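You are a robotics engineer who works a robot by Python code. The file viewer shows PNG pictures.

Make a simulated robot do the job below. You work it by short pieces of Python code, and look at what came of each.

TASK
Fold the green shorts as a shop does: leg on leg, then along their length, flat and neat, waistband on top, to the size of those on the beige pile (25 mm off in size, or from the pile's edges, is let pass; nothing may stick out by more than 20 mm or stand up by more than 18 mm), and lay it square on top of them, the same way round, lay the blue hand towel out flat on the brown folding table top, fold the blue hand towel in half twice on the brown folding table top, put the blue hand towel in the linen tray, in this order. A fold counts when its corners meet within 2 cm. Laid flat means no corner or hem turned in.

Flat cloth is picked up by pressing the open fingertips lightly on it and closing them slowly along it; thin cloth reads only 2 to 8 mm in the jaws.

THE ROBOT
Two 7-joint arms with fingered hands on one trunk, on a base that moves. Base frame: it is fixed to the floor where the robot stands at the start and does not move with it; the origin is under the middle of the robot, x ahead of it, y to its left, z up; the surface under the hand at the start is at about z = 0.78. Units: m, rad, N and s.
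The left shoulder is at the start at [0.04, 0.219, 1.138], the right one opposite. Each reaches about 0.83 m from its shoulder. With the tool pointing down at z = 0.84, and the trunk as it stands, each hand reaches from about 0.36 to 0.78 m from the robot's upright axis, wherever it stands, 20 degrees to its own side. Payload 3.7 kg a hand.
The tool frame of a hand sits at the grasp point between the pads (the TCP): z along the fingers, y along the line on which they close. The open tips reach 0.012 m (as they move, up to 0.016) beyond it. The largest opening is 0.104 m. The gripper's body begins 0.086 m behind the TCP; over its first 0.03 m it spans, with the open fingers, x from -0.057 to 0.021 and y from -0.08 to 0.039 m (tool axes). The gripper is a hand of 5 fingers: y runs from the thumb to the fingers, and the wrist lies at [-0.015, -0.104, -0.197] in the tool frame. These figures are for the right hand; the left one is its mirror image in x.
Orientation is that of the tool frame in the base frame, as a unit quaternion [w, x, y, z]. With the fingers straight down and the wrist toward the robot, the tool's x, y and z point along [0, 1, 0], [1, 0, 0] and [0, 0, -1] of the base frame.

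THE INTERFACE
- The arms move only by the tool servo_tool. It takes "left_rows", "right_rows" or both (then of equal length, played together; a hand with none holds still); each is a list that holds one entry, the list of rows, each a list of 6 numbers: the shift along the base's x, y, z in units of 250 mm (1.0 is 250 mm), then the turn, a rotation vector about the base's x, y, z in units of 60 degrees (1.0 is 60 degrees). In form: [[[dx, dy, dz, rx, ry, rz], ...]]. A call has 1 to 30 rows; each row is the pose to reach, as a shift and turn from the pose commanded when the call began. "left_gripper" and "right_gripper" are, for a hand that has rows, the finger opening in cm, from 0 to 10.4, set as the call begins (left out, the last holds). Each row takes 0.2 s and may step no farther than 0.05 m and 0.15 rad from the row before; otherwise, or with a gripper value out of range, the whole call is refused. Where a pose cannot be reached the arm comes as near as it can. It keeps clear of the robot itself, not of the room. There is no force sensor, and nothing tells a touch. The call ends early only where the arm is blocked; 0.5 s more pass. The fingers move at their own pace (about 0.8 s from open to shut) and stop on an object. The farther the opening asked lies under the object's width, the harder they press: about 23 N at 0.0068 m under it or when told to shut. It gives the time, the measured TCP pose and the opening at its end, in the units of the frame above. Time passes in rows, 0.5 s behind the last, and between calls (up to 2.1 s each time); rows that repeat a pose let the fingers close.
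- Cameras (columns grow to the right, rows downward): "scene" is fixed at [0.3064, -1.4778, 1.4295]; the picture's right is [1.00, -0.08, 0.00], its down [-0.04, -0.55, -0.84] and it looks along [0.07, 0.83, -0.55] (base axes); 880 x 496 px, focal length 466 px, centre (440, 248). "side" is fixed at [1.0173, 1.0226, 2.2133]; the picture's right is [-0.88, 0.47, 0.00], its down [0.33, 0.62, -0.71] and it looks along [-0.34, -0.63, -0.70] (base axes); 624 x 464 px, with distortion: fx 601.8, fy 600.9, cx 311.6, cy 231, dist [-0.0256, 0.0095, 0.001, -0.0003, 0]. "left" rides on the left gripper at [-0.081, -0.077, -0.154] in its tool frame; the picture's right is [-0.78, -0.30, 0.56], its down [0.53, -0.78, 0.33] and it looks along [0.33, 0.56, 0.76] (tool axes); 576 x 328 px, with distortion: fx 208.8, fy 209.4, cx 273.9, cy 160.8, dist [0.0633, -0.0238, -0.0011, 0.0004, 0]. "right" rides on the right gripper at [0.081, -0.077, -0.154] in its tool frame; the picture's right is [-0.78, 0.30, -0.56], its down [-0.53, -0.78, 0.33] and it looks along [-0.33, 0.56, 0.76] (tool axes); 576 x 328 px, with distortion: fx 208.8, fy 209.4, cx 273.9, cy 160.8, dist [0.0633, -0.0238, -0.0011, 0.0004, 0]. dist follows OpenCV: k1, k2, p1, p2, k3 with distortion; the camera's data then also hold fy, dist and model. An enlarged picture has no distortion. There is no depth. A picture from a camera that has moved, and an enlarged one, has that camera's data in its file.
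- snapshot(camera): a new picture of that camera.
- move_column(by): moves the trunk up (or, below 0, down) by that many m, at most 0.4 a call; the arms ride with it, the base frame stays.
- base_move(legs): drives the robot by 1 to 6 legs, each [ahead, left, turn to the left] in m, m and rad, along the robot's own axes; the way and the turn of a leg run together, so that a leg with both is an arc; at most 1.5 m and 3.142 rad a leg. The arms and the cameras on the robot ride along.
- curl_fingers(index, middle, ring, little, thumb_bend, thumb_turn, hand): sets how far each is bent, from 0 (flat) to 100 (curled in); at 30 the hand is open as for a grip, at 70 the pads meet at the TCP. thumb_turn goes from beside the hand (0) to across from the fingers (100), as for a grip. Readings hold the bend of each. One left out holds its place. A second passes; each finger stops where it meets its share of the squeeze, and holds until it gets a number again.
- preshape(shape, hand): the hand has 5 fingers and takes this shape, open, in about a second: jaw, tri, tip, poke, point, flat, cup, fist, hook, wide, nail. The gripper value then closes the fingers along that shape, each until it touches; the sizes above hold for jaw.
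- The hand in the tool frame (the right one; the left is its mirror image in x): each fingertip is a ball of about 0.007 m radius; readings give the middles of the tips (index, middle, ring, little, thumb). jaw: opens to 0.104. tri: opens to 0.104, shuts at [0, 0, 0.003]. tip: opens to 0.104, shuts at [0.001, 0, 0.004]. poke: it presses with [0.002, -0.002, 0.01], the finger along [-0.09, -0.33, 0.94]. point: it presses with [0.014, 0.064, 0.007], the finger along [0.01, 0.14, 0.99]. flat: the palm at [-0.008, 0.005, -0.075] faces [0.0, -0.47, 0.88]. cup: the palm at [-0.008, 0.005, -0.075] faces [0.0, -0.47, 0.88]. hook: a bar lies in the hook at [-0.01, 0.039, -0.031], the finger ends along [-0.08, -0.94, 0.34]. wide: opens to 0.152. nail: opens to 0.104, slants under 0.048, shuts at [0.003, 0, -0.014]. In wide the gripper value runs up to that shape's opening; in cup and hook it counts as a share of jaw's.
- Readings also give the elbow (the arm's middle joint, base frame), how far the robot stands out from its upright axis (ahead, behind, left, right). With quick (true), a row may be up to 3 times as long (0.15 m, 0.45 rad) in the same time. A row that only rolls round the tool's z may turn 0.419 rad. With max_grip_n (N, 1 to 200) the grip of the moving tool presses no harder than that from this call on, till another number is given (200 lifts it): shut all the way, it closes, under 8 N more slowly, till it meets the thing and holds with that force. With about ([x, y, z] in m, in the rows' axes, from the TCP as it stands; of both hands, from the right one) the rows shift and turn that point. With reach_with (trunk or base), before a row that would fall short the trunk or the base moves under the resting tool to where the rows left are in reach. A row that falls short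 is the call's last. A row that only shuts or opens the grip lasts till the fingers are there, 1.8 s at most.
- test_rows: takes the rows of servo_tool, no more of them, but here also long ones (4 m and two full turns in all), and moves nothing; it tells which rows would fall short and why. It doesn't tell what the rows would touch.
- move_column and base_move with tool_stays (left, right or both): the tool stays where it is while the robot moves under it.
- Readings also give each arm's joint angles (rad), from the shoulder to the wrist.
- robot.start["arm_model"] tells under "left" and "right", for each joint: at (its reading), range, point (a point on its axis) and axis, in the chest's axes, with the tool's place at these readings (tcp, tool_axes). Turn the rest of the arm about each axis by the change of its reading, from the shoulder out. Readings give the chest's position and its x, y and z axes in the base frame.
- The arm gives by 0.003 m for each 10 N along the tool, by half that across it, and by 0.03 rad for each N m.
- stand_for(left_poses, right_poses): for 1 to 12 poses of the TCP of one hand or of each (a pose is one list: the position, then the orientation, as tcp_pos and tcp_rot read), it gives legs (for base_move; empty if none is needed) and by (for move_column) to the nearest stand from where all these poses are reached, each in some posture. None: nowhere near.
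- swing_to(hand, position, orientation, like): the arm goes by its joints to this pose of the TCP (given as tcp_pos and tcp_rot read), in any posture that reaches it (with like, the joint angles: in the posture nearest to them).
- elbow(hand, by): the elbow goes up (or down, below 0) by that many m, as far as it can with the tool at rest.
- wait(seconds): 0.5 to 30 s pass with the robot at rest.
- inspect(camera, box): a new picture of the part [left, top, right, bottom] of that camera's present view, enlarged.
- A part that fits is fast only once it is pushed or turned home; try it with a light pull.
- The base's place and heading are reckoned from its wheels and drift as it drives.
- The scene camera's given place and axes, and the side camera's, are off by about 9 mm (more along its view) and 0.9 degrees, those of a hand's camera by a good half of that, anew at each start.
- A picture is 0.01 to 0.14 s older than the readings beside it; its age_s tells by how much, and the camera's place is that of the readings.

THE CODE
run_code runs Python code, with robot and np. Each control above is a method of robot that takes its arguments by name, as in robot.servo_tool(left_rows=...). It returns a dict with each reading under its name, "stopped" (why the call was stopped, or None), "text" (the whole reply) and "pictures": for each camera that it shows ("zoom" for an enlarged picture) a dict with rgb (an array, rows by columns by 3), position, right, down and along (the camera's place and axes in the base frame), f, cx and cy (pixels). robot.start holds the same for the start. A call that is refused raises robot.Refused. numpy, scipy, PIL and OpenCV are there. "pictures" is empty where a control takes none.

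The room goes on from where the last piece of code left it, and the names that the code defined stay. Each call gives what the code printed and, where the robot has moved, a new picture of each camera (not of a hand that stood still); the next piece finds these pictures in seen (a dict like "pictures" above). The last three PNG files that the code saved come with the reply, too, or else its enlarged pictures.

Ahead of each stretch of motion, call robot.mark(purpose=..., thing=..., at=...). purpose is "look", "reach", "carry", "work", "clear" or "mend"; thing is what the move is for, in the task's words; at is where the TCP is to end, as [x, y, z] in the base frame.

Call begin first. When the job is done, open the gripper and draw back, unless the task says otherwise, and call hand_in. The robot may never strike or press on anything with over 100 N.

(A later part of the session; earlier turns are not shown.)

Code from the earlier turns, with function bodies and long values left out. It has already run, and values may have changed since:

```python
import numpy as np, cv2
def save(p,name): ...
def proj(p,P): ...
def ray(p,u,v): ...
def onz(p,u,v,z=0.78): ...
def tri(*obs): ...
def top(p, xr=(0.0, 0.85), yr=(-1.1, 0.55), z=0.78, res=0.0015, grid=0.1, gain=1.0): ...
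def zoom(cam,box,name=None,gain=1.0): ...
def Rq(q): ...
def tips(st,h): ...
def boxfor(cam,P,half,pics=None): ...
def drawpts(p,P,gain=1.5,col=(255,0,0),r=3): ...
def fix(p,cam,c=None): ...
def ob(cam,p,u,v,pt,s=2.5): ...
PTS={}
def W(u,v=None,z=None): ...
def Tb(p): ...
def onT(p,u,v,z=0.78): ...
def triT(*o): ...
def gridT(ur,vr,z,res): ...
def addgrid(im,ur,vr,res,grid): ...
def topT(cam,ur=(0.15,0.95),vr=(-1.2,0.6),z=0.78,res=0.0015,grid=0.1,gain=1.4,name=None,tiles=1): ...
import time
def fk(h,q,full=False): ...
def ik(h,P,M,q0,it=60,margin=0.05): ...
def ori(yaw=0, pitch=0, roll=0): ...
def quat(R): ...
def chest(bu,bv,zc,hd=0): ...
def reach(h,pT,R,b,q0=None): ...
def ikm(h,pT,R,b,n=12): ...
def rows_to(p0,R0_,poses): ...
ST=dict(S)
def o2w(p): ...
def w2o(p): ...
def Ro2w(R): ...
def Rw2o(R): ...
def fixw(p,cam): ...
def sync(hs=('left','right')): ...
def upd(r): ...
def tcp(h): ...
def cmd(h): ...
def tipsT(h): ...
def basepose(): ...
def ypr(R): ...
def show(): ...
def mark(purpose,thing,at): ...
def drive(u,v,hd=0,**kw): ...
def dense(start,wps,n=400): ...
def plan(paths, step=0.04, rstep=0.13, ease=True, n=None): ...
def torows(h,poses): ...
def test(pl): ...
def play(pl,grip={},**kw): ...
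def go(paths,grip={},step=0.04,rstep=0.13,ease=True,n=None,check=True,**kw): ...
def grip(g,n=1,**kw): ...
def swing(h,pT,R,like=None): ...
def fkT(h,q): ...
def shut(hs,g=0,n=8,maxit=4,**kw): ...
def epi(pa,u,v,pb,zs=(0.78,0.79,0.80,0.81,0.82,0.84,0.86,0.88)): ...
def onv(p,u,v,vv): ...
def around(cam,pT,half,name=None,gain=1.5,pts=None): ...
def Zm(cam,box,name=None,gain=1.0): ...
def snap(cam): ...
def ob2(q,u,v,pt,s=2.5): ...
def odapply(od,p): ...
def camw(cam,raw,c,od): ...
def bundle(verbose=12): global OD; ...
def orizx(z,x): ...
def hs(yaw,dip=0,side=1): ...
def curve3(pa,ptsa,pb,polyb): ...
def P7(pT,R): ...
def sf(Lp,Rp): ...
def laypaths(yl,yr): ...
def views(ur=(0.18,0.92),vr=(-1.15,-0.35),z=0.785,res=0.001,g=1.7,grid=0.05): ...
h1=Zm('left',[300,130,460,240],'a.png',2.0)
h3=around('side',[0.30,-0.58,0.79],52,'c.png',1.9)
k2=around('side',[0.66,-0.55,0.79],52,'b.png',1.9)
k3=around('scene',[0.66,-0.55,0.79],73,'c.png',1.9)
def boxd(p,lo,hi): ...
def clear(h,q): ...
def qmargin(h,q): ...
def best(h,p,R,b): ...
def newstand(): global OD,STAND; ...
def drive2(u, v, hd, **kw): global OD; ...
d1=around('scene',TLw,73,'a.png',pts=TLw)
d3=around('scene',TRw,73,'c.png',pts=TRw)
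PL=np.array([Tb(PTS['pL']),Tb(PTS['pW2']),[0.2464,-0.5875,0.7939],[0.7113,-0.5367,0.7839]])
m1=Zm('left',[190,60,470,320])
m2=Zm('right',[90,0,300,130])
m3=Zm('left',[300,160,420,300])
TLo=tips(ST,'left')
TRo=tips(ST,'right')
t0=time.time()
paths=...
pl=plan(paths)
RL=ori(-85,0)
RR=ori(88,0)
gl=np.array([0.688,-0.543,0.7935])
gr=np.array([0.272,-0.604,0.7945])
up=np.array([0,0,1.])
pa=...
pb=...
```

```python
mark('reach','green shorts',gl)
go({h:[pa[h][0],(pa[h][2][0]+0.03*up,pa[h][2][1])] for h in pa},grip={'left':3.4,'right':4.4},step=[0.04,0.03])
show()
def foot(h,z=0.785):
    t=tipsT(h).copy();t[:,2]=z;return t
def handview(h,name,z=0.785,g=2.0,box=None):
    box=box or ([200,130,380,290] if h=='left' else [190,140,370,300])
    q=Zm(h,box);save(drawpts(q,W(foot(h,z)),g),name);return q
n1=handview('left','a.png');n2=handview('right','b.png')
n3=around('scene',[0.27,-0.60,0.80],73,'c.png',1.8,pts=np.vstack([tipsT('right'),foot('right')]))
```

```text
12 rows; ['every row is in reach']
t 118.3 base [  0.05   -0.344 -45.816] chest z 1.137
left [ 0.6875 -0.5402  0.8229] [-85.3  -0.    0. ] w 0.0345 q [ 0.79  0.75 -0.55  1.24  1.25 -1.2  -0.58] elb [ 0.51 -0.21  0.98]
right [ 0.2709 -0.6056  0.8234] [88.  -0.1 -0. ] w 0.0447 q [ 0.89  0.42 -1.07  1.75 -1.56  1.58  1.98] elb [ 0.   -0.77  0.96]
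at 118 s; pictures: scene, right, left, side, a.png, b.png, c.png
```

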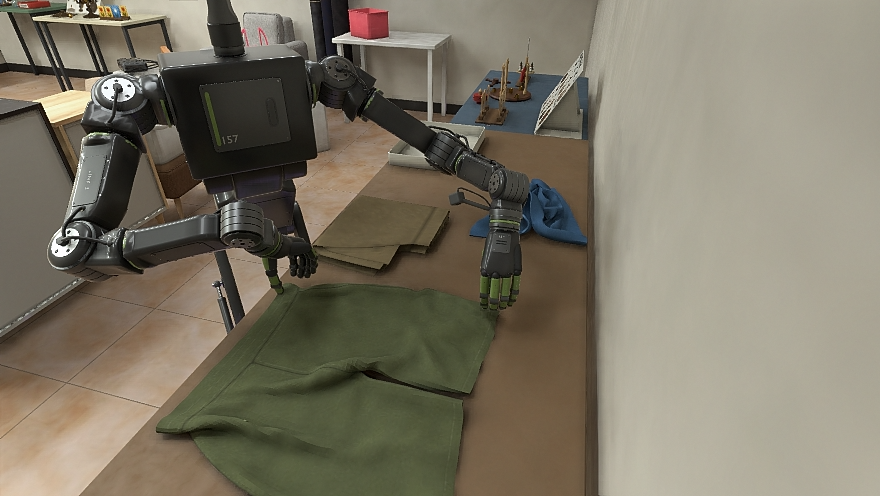

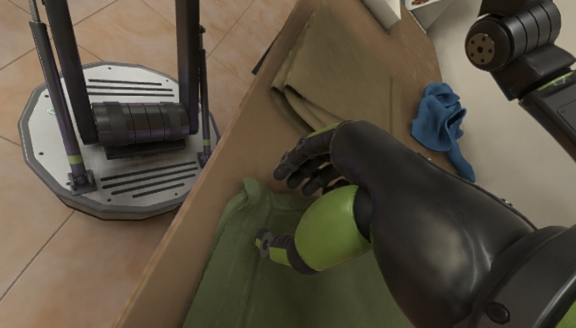

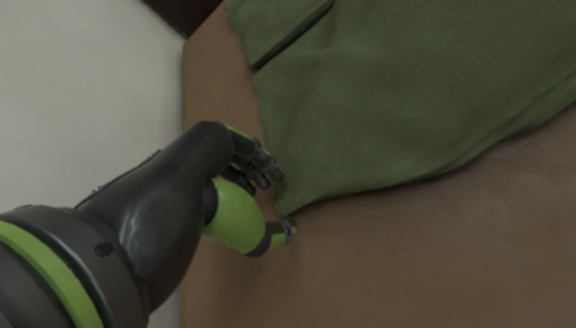

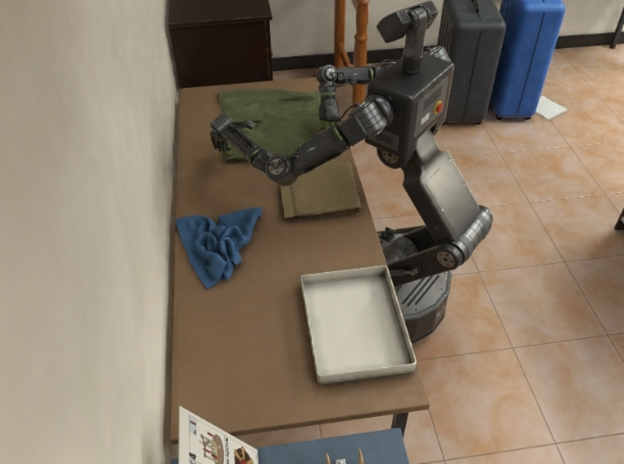

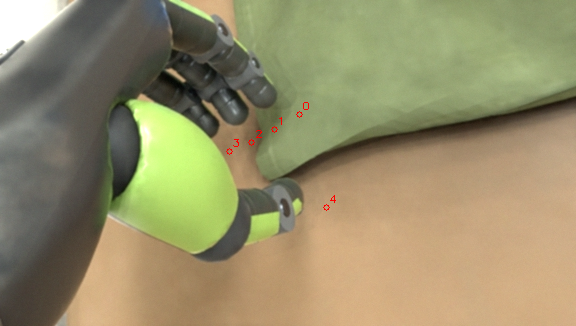

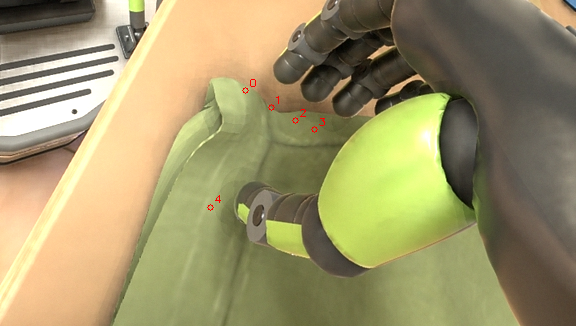

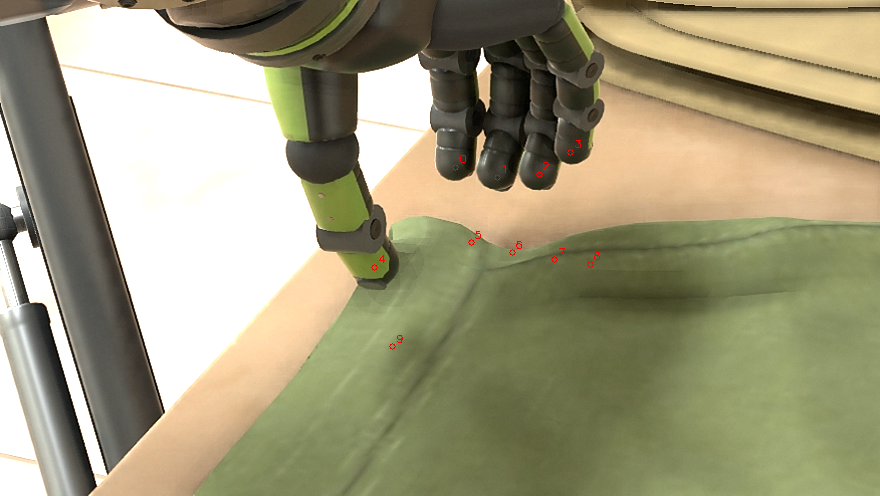

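```python
gl=np.array([0.688,-0.549,0.7935]);gr=np.array([0.273,-0.601,0.794])
go({'left':[(gl+[0,0,0.012],RL),(gl,RL)],'right':[(gr+[0,0,0.012],RR),(gr,RR)]},step=[0.015,0.008],check=False)
show()
shut(['left','right'],n=8)
print(ST['left_fingertips'],ST['right_fingertips'])
n1=Zm('left',[220,140,360,260],'a.png',2.2);n2=Zm('right',[200,140,340,260],'b.png',2.2)
n3=around('scene',[0.69,-0.55,0.80],73,'c.png',1.8)
```

```text
t 119.6 base [  0.05   -0.344 -45.816] chest z 1.137
left [ 0.6845 -0.5469  0.7943] [-85.3   0.   -0.1] w 0.0344 q [ 0.77  0.71 -0.56  1.19  1.24 -1.14 -0.62] elb [ 0.5  -0.22  0.97]
right [ 0.2714 -0.6019  0.7946] [88.  -0.1 -0. ] w 0.0447 q [ 0.85  0.41 -1.1   1.72 -1.6   1.54  1.94] elb [-0.   -0.77  0.95]
t 122.0 w [0.0, 0.0] [[69.0, 71.0, 72.0, 72.0, 70.0, 100.0], [69.0, 70.0, 72.0, 72.0, 70.0, 100.0]] [[0.6846, -0.5465, 0.7946], [0.2712, -0.6016, 0.7954]]
[[-0.0063, 0.0046, 0.0049], [0.0113, 0.0041, 0.004], [0.0273, -0.0003, 0.0002], [0.043, 0.0013, -0.0125], [0.0022, -0.0078, 0.0039]] [[0.0074, 0.0043, 0.0052], [-0.0104, 0.0038, 0.0055], [-0.0282, 0.0007, -0.0002], [-0.041, 0.0008, -0.0121], [-0.0004, -0.0135, 0.0048]]
at 122 s; pictures: scene, right, left, side, a.png, b.png, c.png
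```

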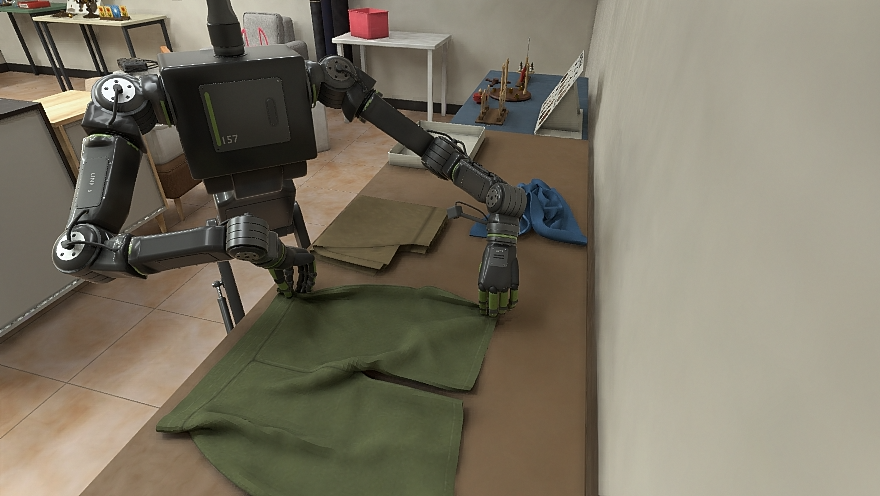

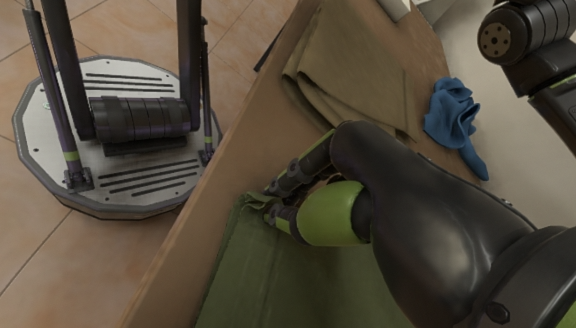

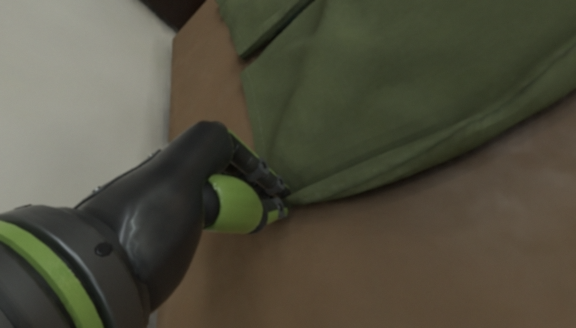

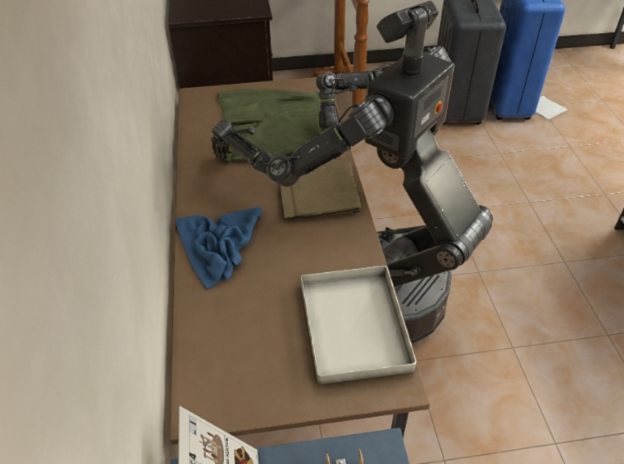

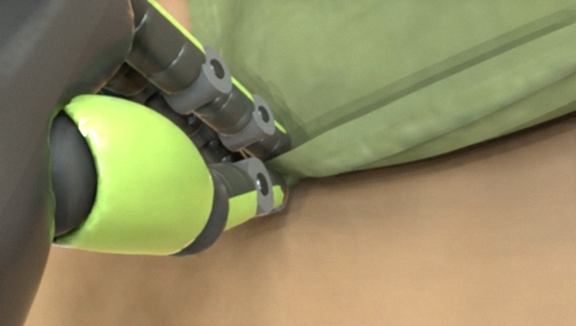

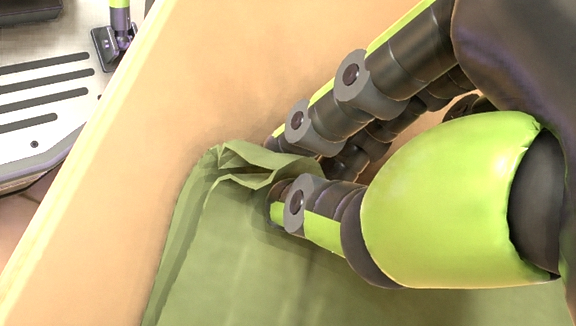

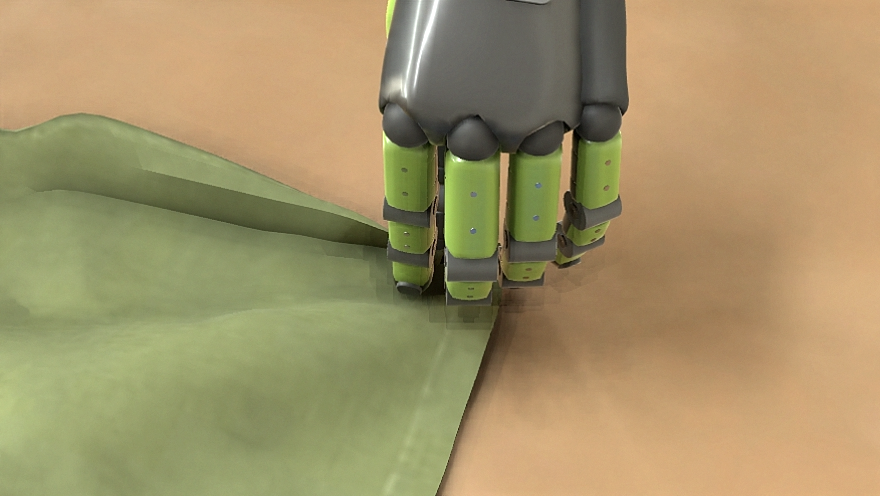

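```python
mark('work','green shorts',[0.695,-0.475,0.815])
go({'left':[([0.691,-0.535,0.808],RL),([0.695,-0.475,0.815],RL)],'right':[([0.273,-0.593,0.808],RR),([0.271,-0.556,0.815],RR)]},step=0.015,check=False)
show();views()
Zm('scene',[140,260,520,496],'c.png',1.8);
```

```text
t 124.5 base [  0.05   -0.344 -45.816] chest z 1.1375
left [ 0.6942 -0.4745  0.8152] [-85.3   0.   -0.2] w 0.0 q [ 0.64  0.9  -0.45  1.34  1.36 -1.18 -0.65] elb [ 0.5  -0.15  0.99]
right [ 0.2712 -0.556   0.8134] [88.  -0.1 -0. ] w 0.0 q [ 0.86  0.36 -1.13  1.82 -1.63  1.53  2.09] elb [ 0.01 -0.76  0.94]
at 125 s; pictures: scene, right, left, side, a.png, b.png, c.png
```

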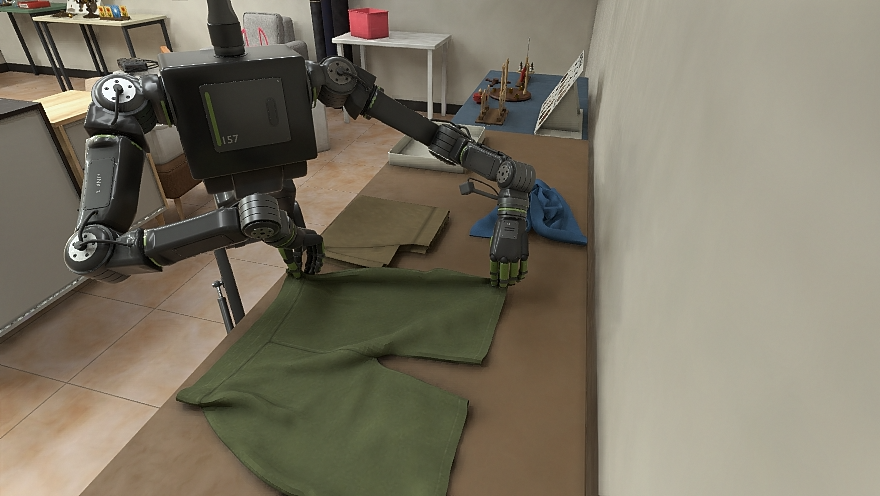

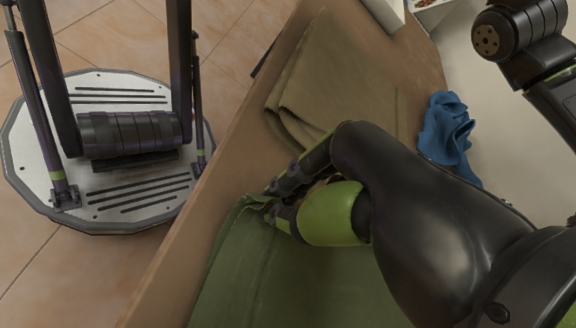

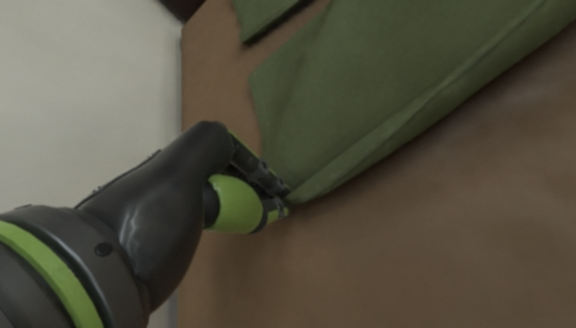

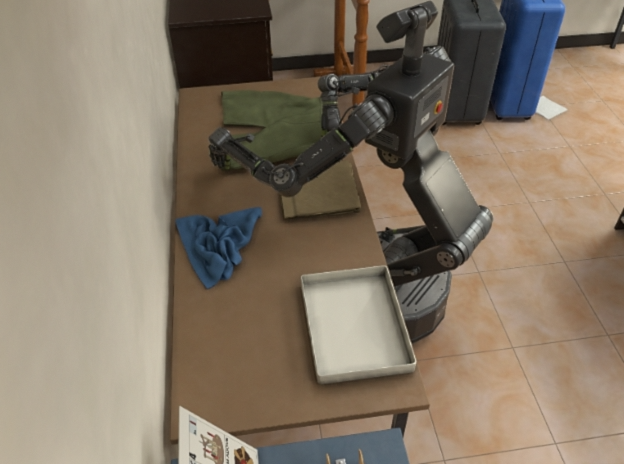

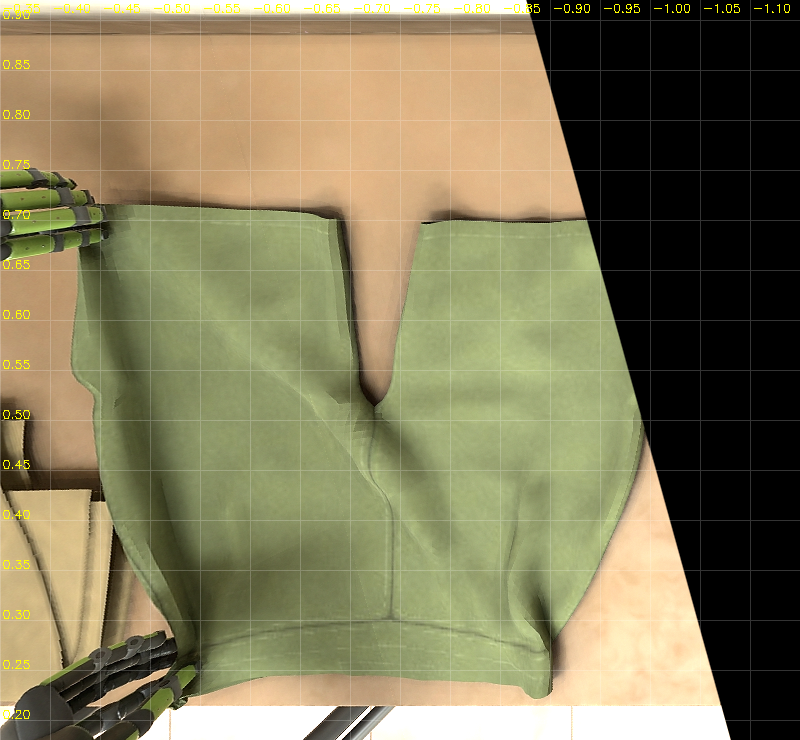

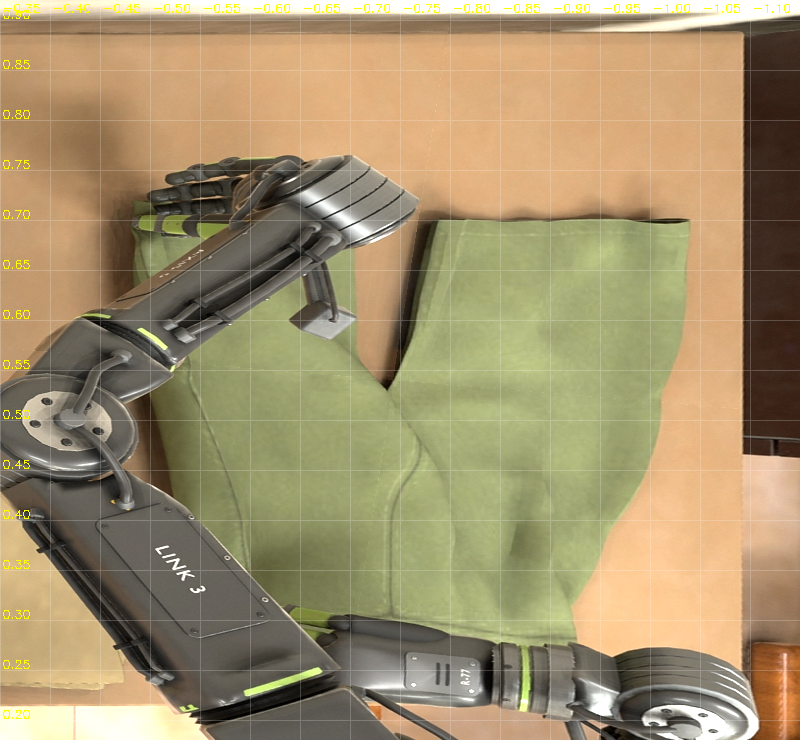

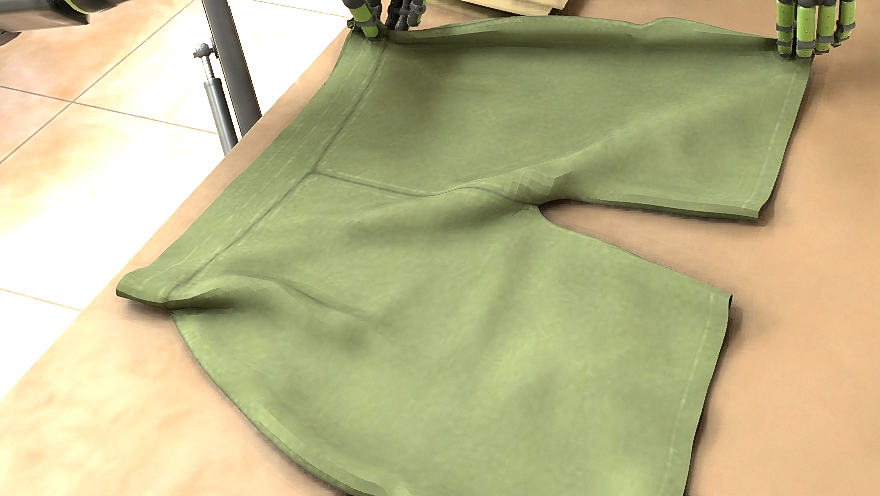

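```python
mark('work','green shorts',[0.44,-0.80,1.125])
paths={'left':[([0.765,-0.595,0.955],ori(-68,5))],'right':[([0.44,-0.80,1.125],ori(42,20))]}
go(paths,step=0.028)
show()
Zm('scene',[140,130,560,496],'a.png',1.8);around('side',[0.42,-0.8,0.9],80,'b.png',1.8);Zm('right',[0,100,400,328],'c.png',2.0);
```

```text
17 rows; ['every row is in reach']
t 129.0 base [  0.05   -0.344 -45.816] chest z 1.1379
left [ 0.7641 -0.5944  0.9548] [-68.    5.3  -0.1] w 0.0 q [ 1.16  0.63 -0.55  0.99  1.07 -1.25 -0.34] elb [ 0.53 -0.28  1.05]
right [ 0.4387 -0.8001  1.124 ] [42.3 19.9  0. ] w 0.0 q [ 1.54  0.22 -0.73  0.76 -1.37  1.57  2.19] elb [ 0.1  -0.79  1.14]
at 129 s; pictures: scene, right, left, side, a.png, b.png, c.png
```

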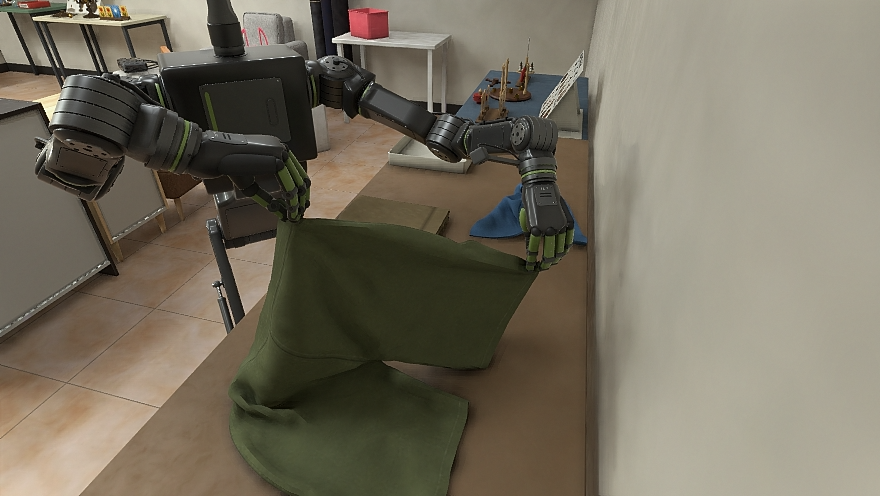

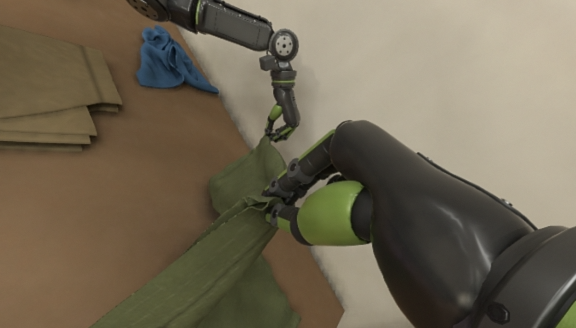

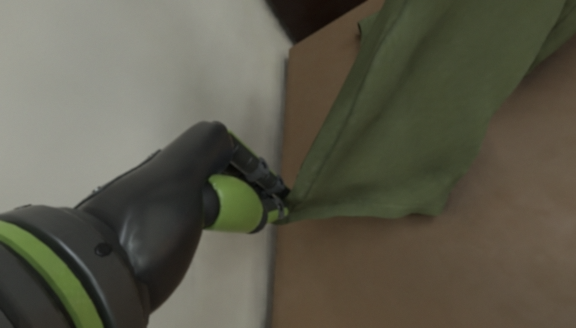

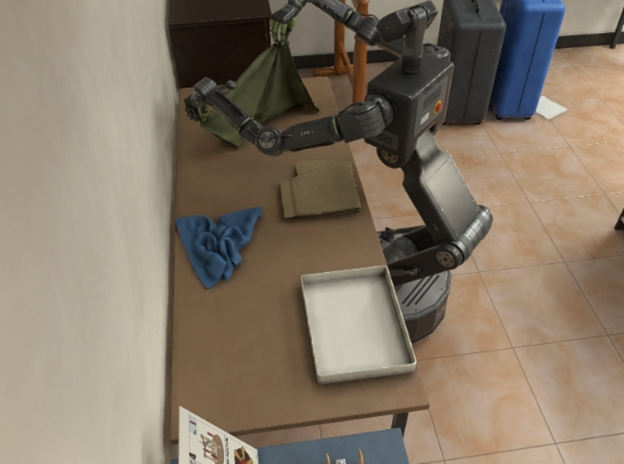

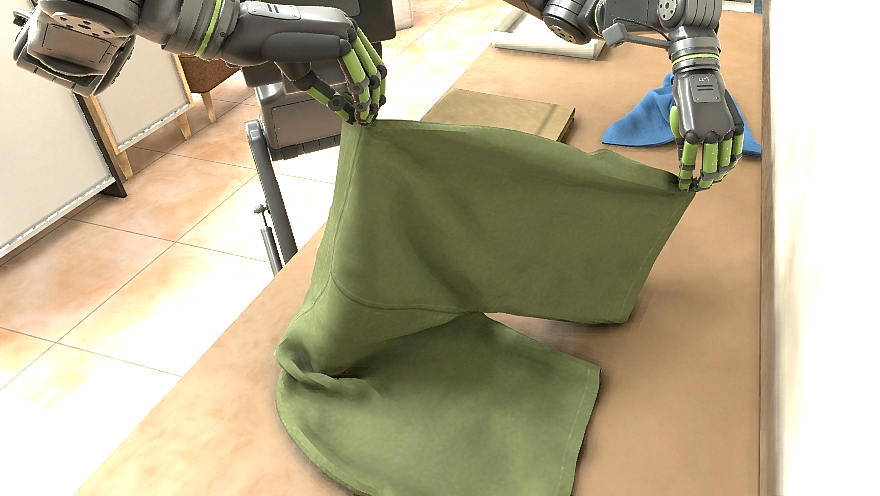

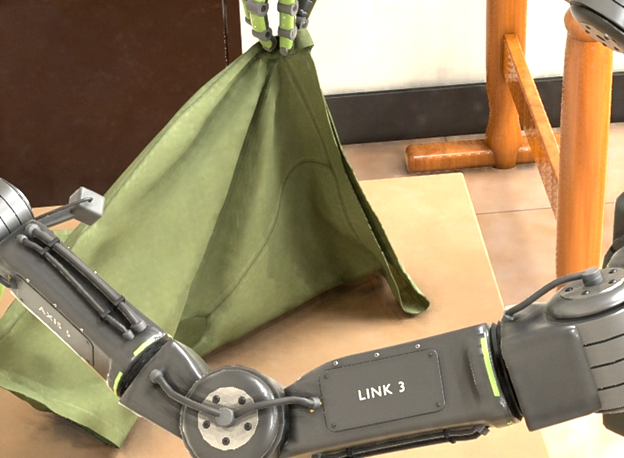

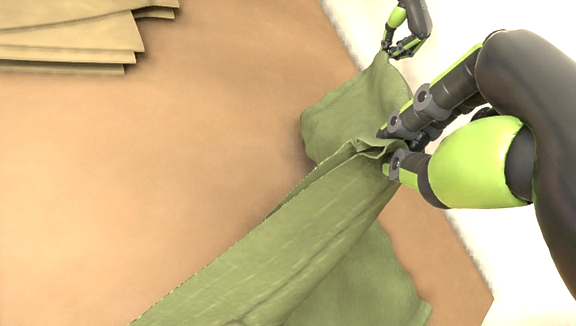

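```python
Zm('scene',[190,340,336,470],'a.png',2.1);Zm('side',[270,55,345,125],'b.png',2.0);
```

```text
at 129 s; pictures: a.png, b.png
```

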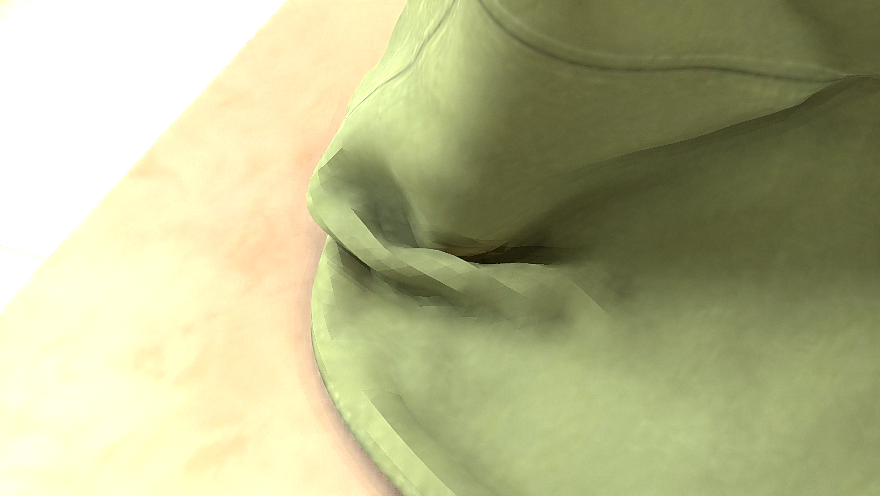

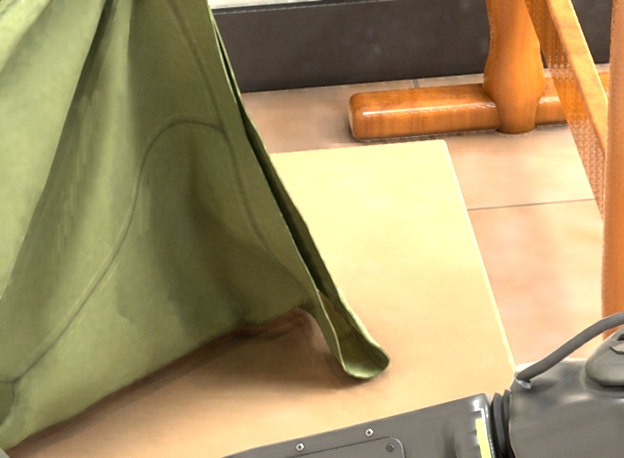

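```python
mark('work','green shorts',[0.268,-0.655,0.915])
paths={'left':[([0.73,-0.60,0.955],ori(-76,3)),([0.695,-0.605,0.95],RL)],'right':[([0.345,-0.745,1.025],ori(66,10)),([0.266,-0.66,0.912],RR)]}
go(paths,step=0.025)
show();views()
Zm('scene',[140,260,520,496],'c.png',1.8);
```

```text
14 rows; ['every row is in reach']
t 132.6 base [  0.05   -0.344 -45.816] chest z 1.1366
left [ 0.6945 -0.6037  0.9496] [-85.    0.1  -0.2] w 0.0 q [ 1.14  0.61 -0.57  1.11  1.18 -1.42 -0.48] elb [ 0.53 -0.28  1.04]
right [ 0.264  -0.6615  0.9123] [87.9  0.1 -0.1] w 0.0 q [ 1.07  0.48 -0.96  1.72 -1.35  1.73  2.  ] elb [ 0.   -0.8   1.01]
at 133 s; pictures: scene, right, left, side, a.png, b.png, c.png
```

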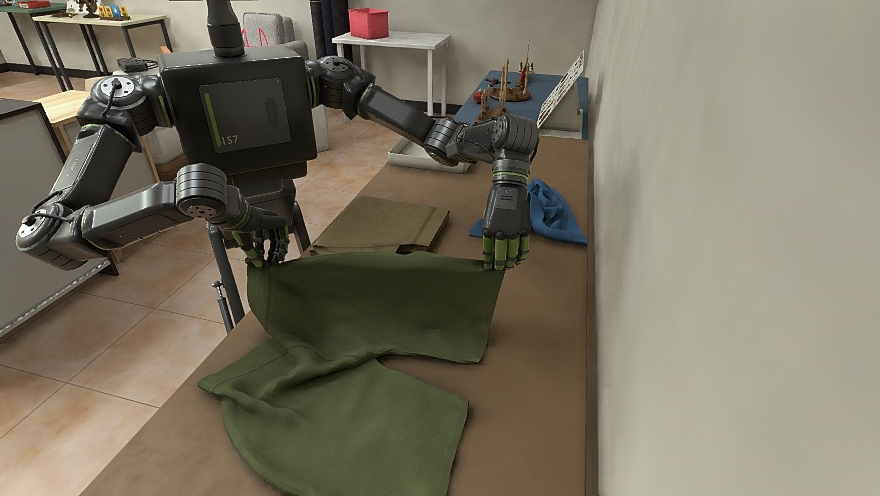

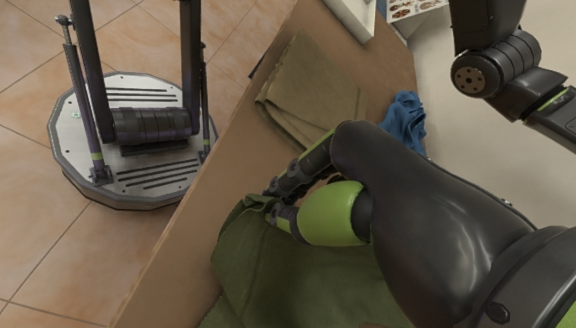

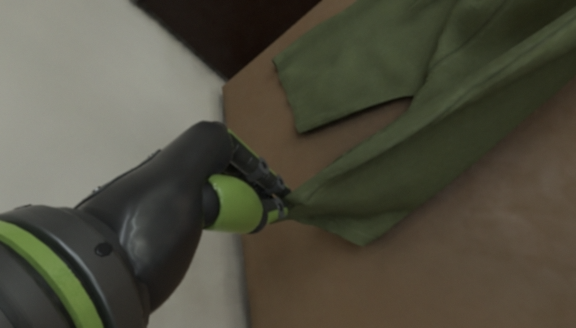

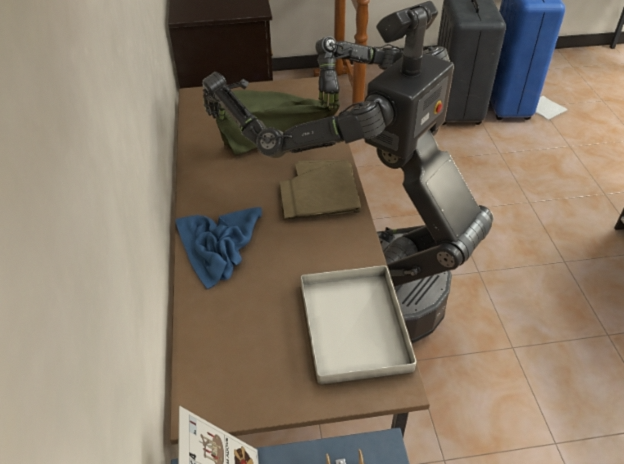

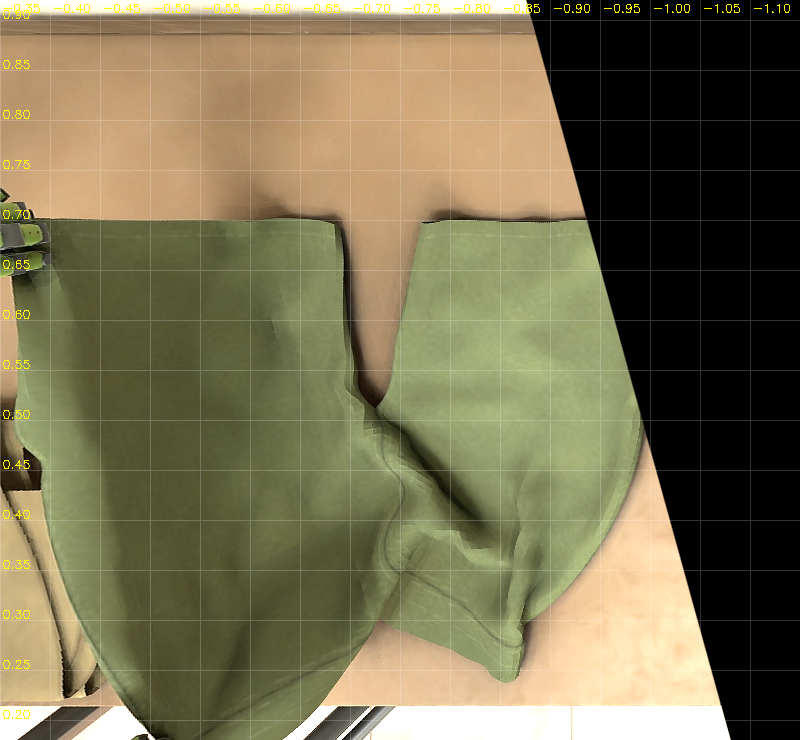

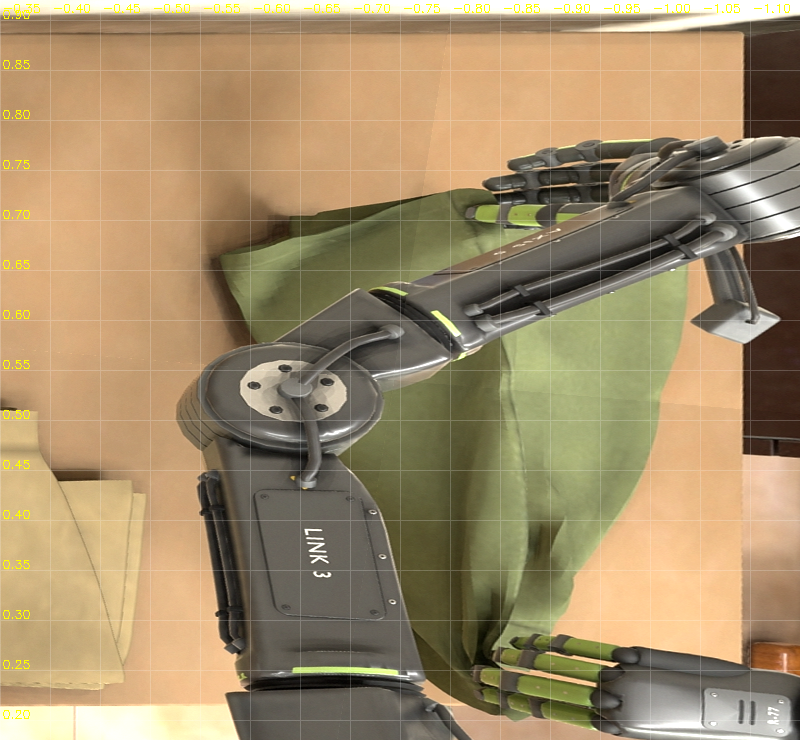

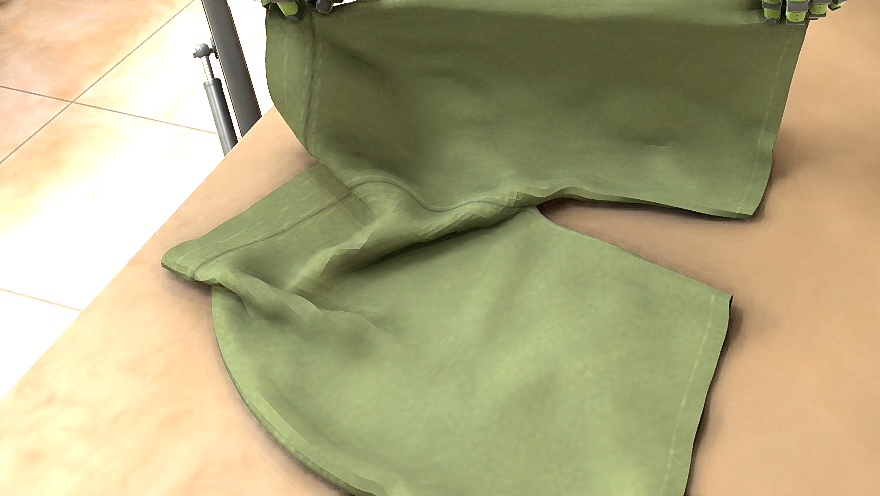

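```python
mark('mend','green shorts',[0.265,-0.55,0.80])
paths={'left':[([0.69,-0.52,0.865],RL),([0.688,-0.472,0.80],RL)],'right':[([0.262,-0.595,0.85],RR),([0.262,-0.553,0.801],RR)]}
go(paths,step=[0.03,0.02])
show();views()
Zm('scene',[140,260,520,496],'c.png',1.8);
```

```text
10 rows; ['every row is in reach']
t 135.4 base [  0.05   -0.344 -45.816] chest z 1.1381
left [ 0.6863 -0.4707  0.8005] [-85.    0.2  -0.3] w 0.0 q [ 0.58  0.9  -0.44  1.36  1.36 -1.14 -0.65] elb [ 0.5  -0.15  0.98]
right [ 0.2608 -0.5537  0.8023] [87.9  0.1 -0.1] w 0.0 q [ 0.84  0.39 -1.16  1.85 -1.64  1.49  2.08] elb [ 0.   -0.76  0.95]
at 136 s; pictures: scene, right, left, side, a.png, b.png, c.png
```

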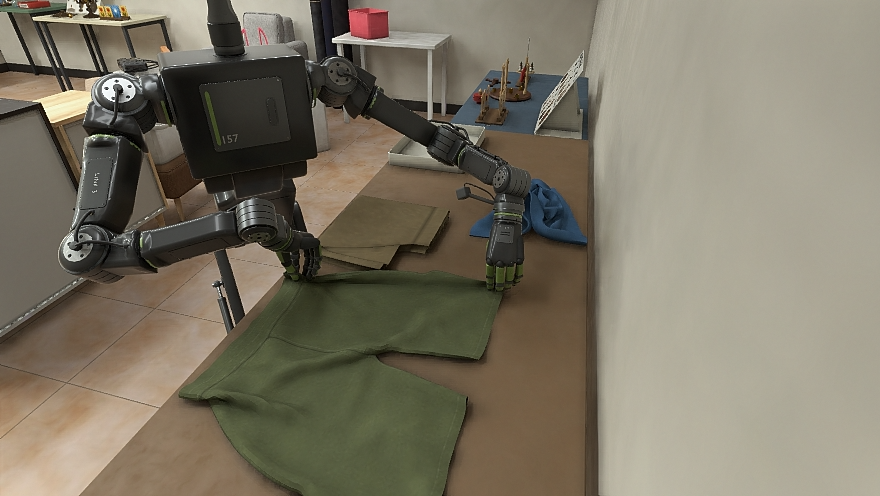

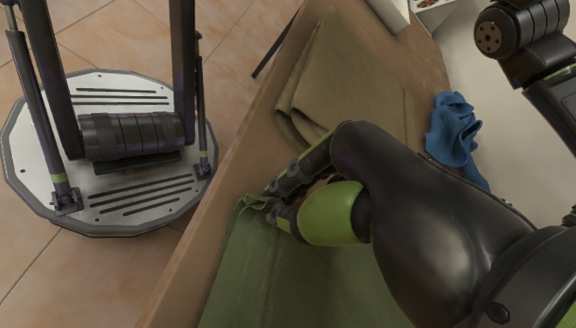

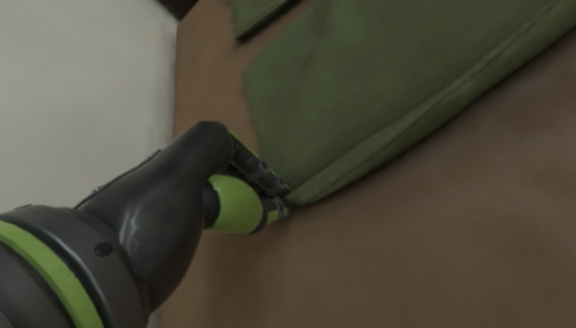

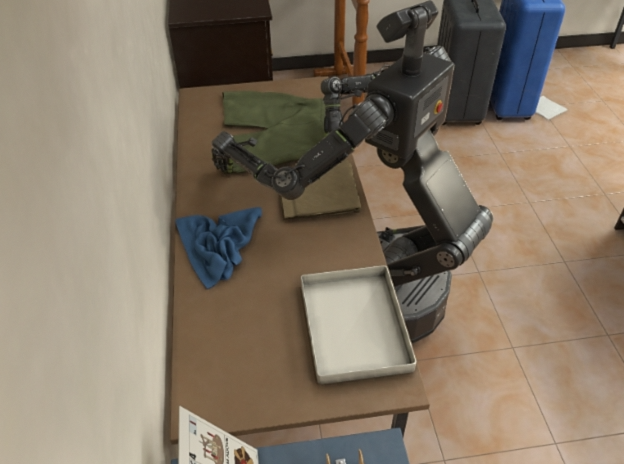

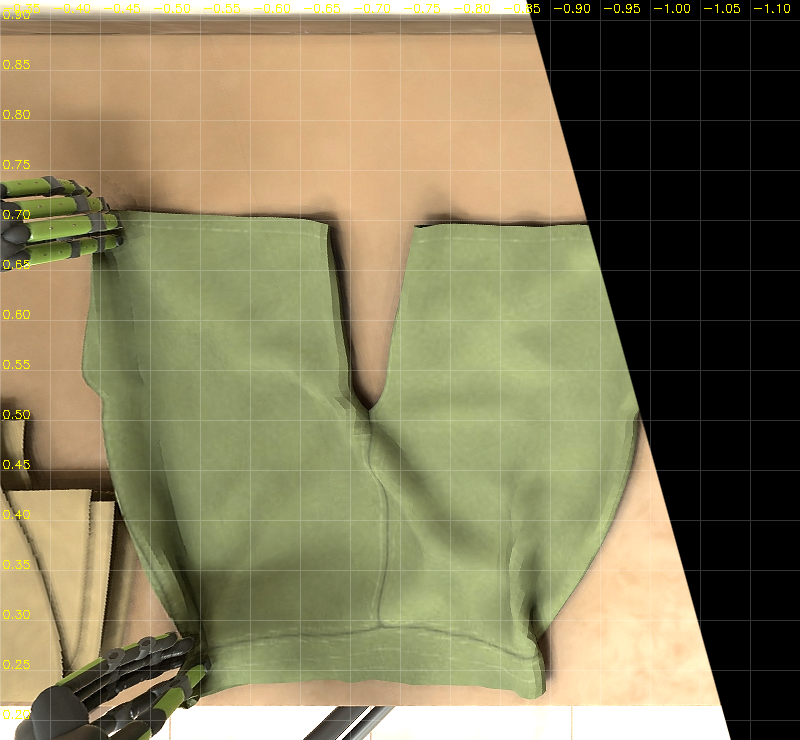

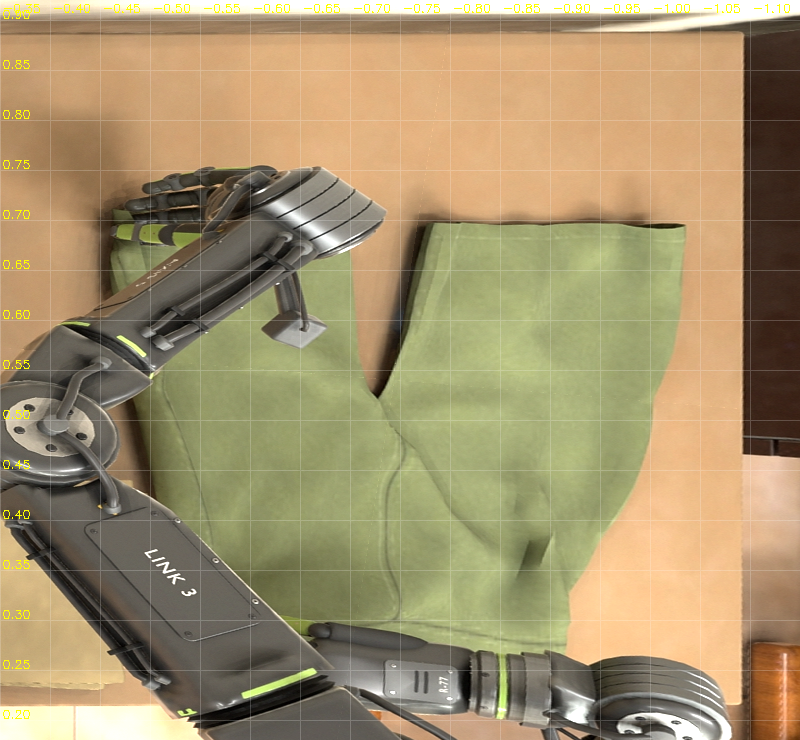

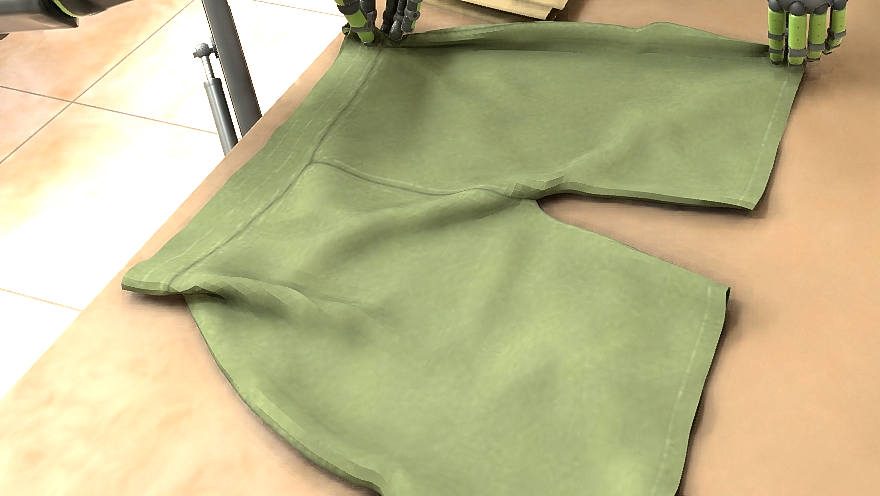

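```python
mark('mend','green shorts',[0.30,-0.90,0.86])
RR2=ori(-55,0);RL2=ori(-85,0)
paths={'left':[([0.688,-0.472,0.84],RL),([0.56,-0.48,0.90],ori(-85,0)),([0.40,-0.52,0.90],RL2),([0.285,-0.55,0.87],RL2)],
       'right':[([0.262,-0.553,0.84],RR),([0.262,-0.68,0.90],ori(55,0)),([0.28,-0.80,0.90],ori(0,0)),([0.31,-0.90,0.87],RR2)]}
pl=plan(paths,step=[0.02,0.04,0.04,0.04],rstep=0.14);ok=test(pl)
paths2={'left':paths['left'],'right':[([0.262,-0.553,0.84],RR),([0.262,-0.68,0.90],ori(80,0)),([0.28,-0.80,0.90],ori(70,0)),([0.31,-0.90,0.87],ori(60,0))]}
pl2=plan(paths2,step=[0.02,0.04,0.04,0.04],rstep=0.14);ok=test(pl2)
Zm('scene',[160,340,306,450],'a.png',2.0);
```

```text
22 rows; ['right hand would fall short: row 19, 20, 21, 22 (row 19: joint 5, 7 at its end (1 is at the shoulder); short by 0.015 m and 0.157 rad; another posture of the arm reaches the last pose; with reach_with the robot looks for a place from which the rows are in reach)']
15 rows; ['every row is in reach']
at 136 s; pictures: scene, side, a.png
```

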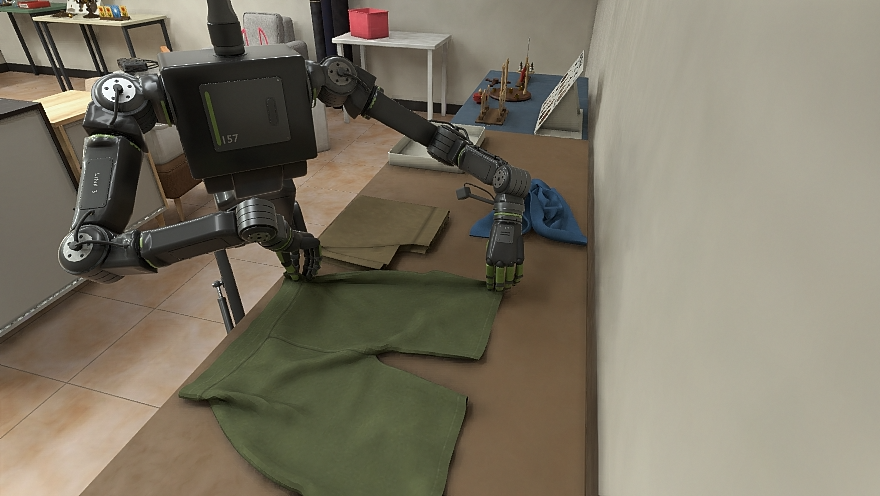

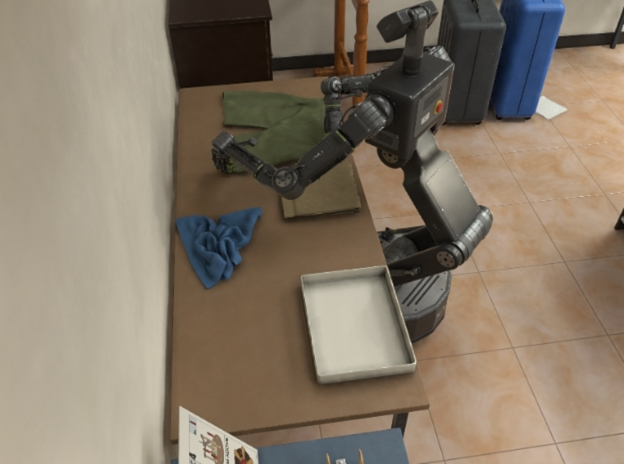

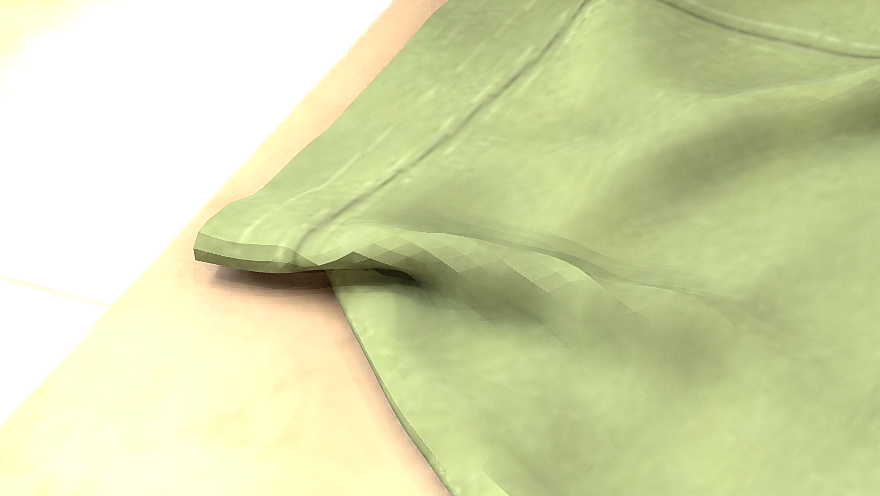

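```python
RR2=ori(58,0)
paths2={'left':[([0.688,-0.472,0.84],RL),([0.56,-0.48,0.90],RL2),([0.40,-0.51,0.90],RL2),([0.30,-0.54,0.87],RL2)],
        'right':[([0.262,-0.553,0.84],RR),([0.262,-0.70,0.90],ori(80,0)),([0.29,-0.83,0.89],ori(68,0)),([0.335,-0.925,0.86],RR2)]}
pl2=plan(paths2,step=[0.02,0.04,0.04,0.035],rstep=0.14)
if test(pl2):
    grip({'left':3.2,'right':3.2},n=2)
    play(pl2);show()
    topT('scene',ur=(0.18,0.92),vr=(-1.15,-0.35),z=0.785,res=0.001,grid=0.05,name='a.png',gain=1.7,tiles=2)
    n1=Zm('left',[230,110,430,300],'b.png',2.0);n2=Zm('right',[130,130,330,310],'c.png',2.0)
```

```text
16 rows; ['right hand would fall short: row 16 (row 16: joint 4 at its end (1 is at the shoulder); short by 0.016 m and 0.017 rad; no clear posture reaches the last pose from here; it does with the base 0.1 m ahead and 0.0 to the left; it does with the tool turned by [-0.419, -0.314, 0.0] rad about the base axes; with reach_with the robot looks for a place from which the rows are in reach)']
at 136 s; pictures: scene, side
```

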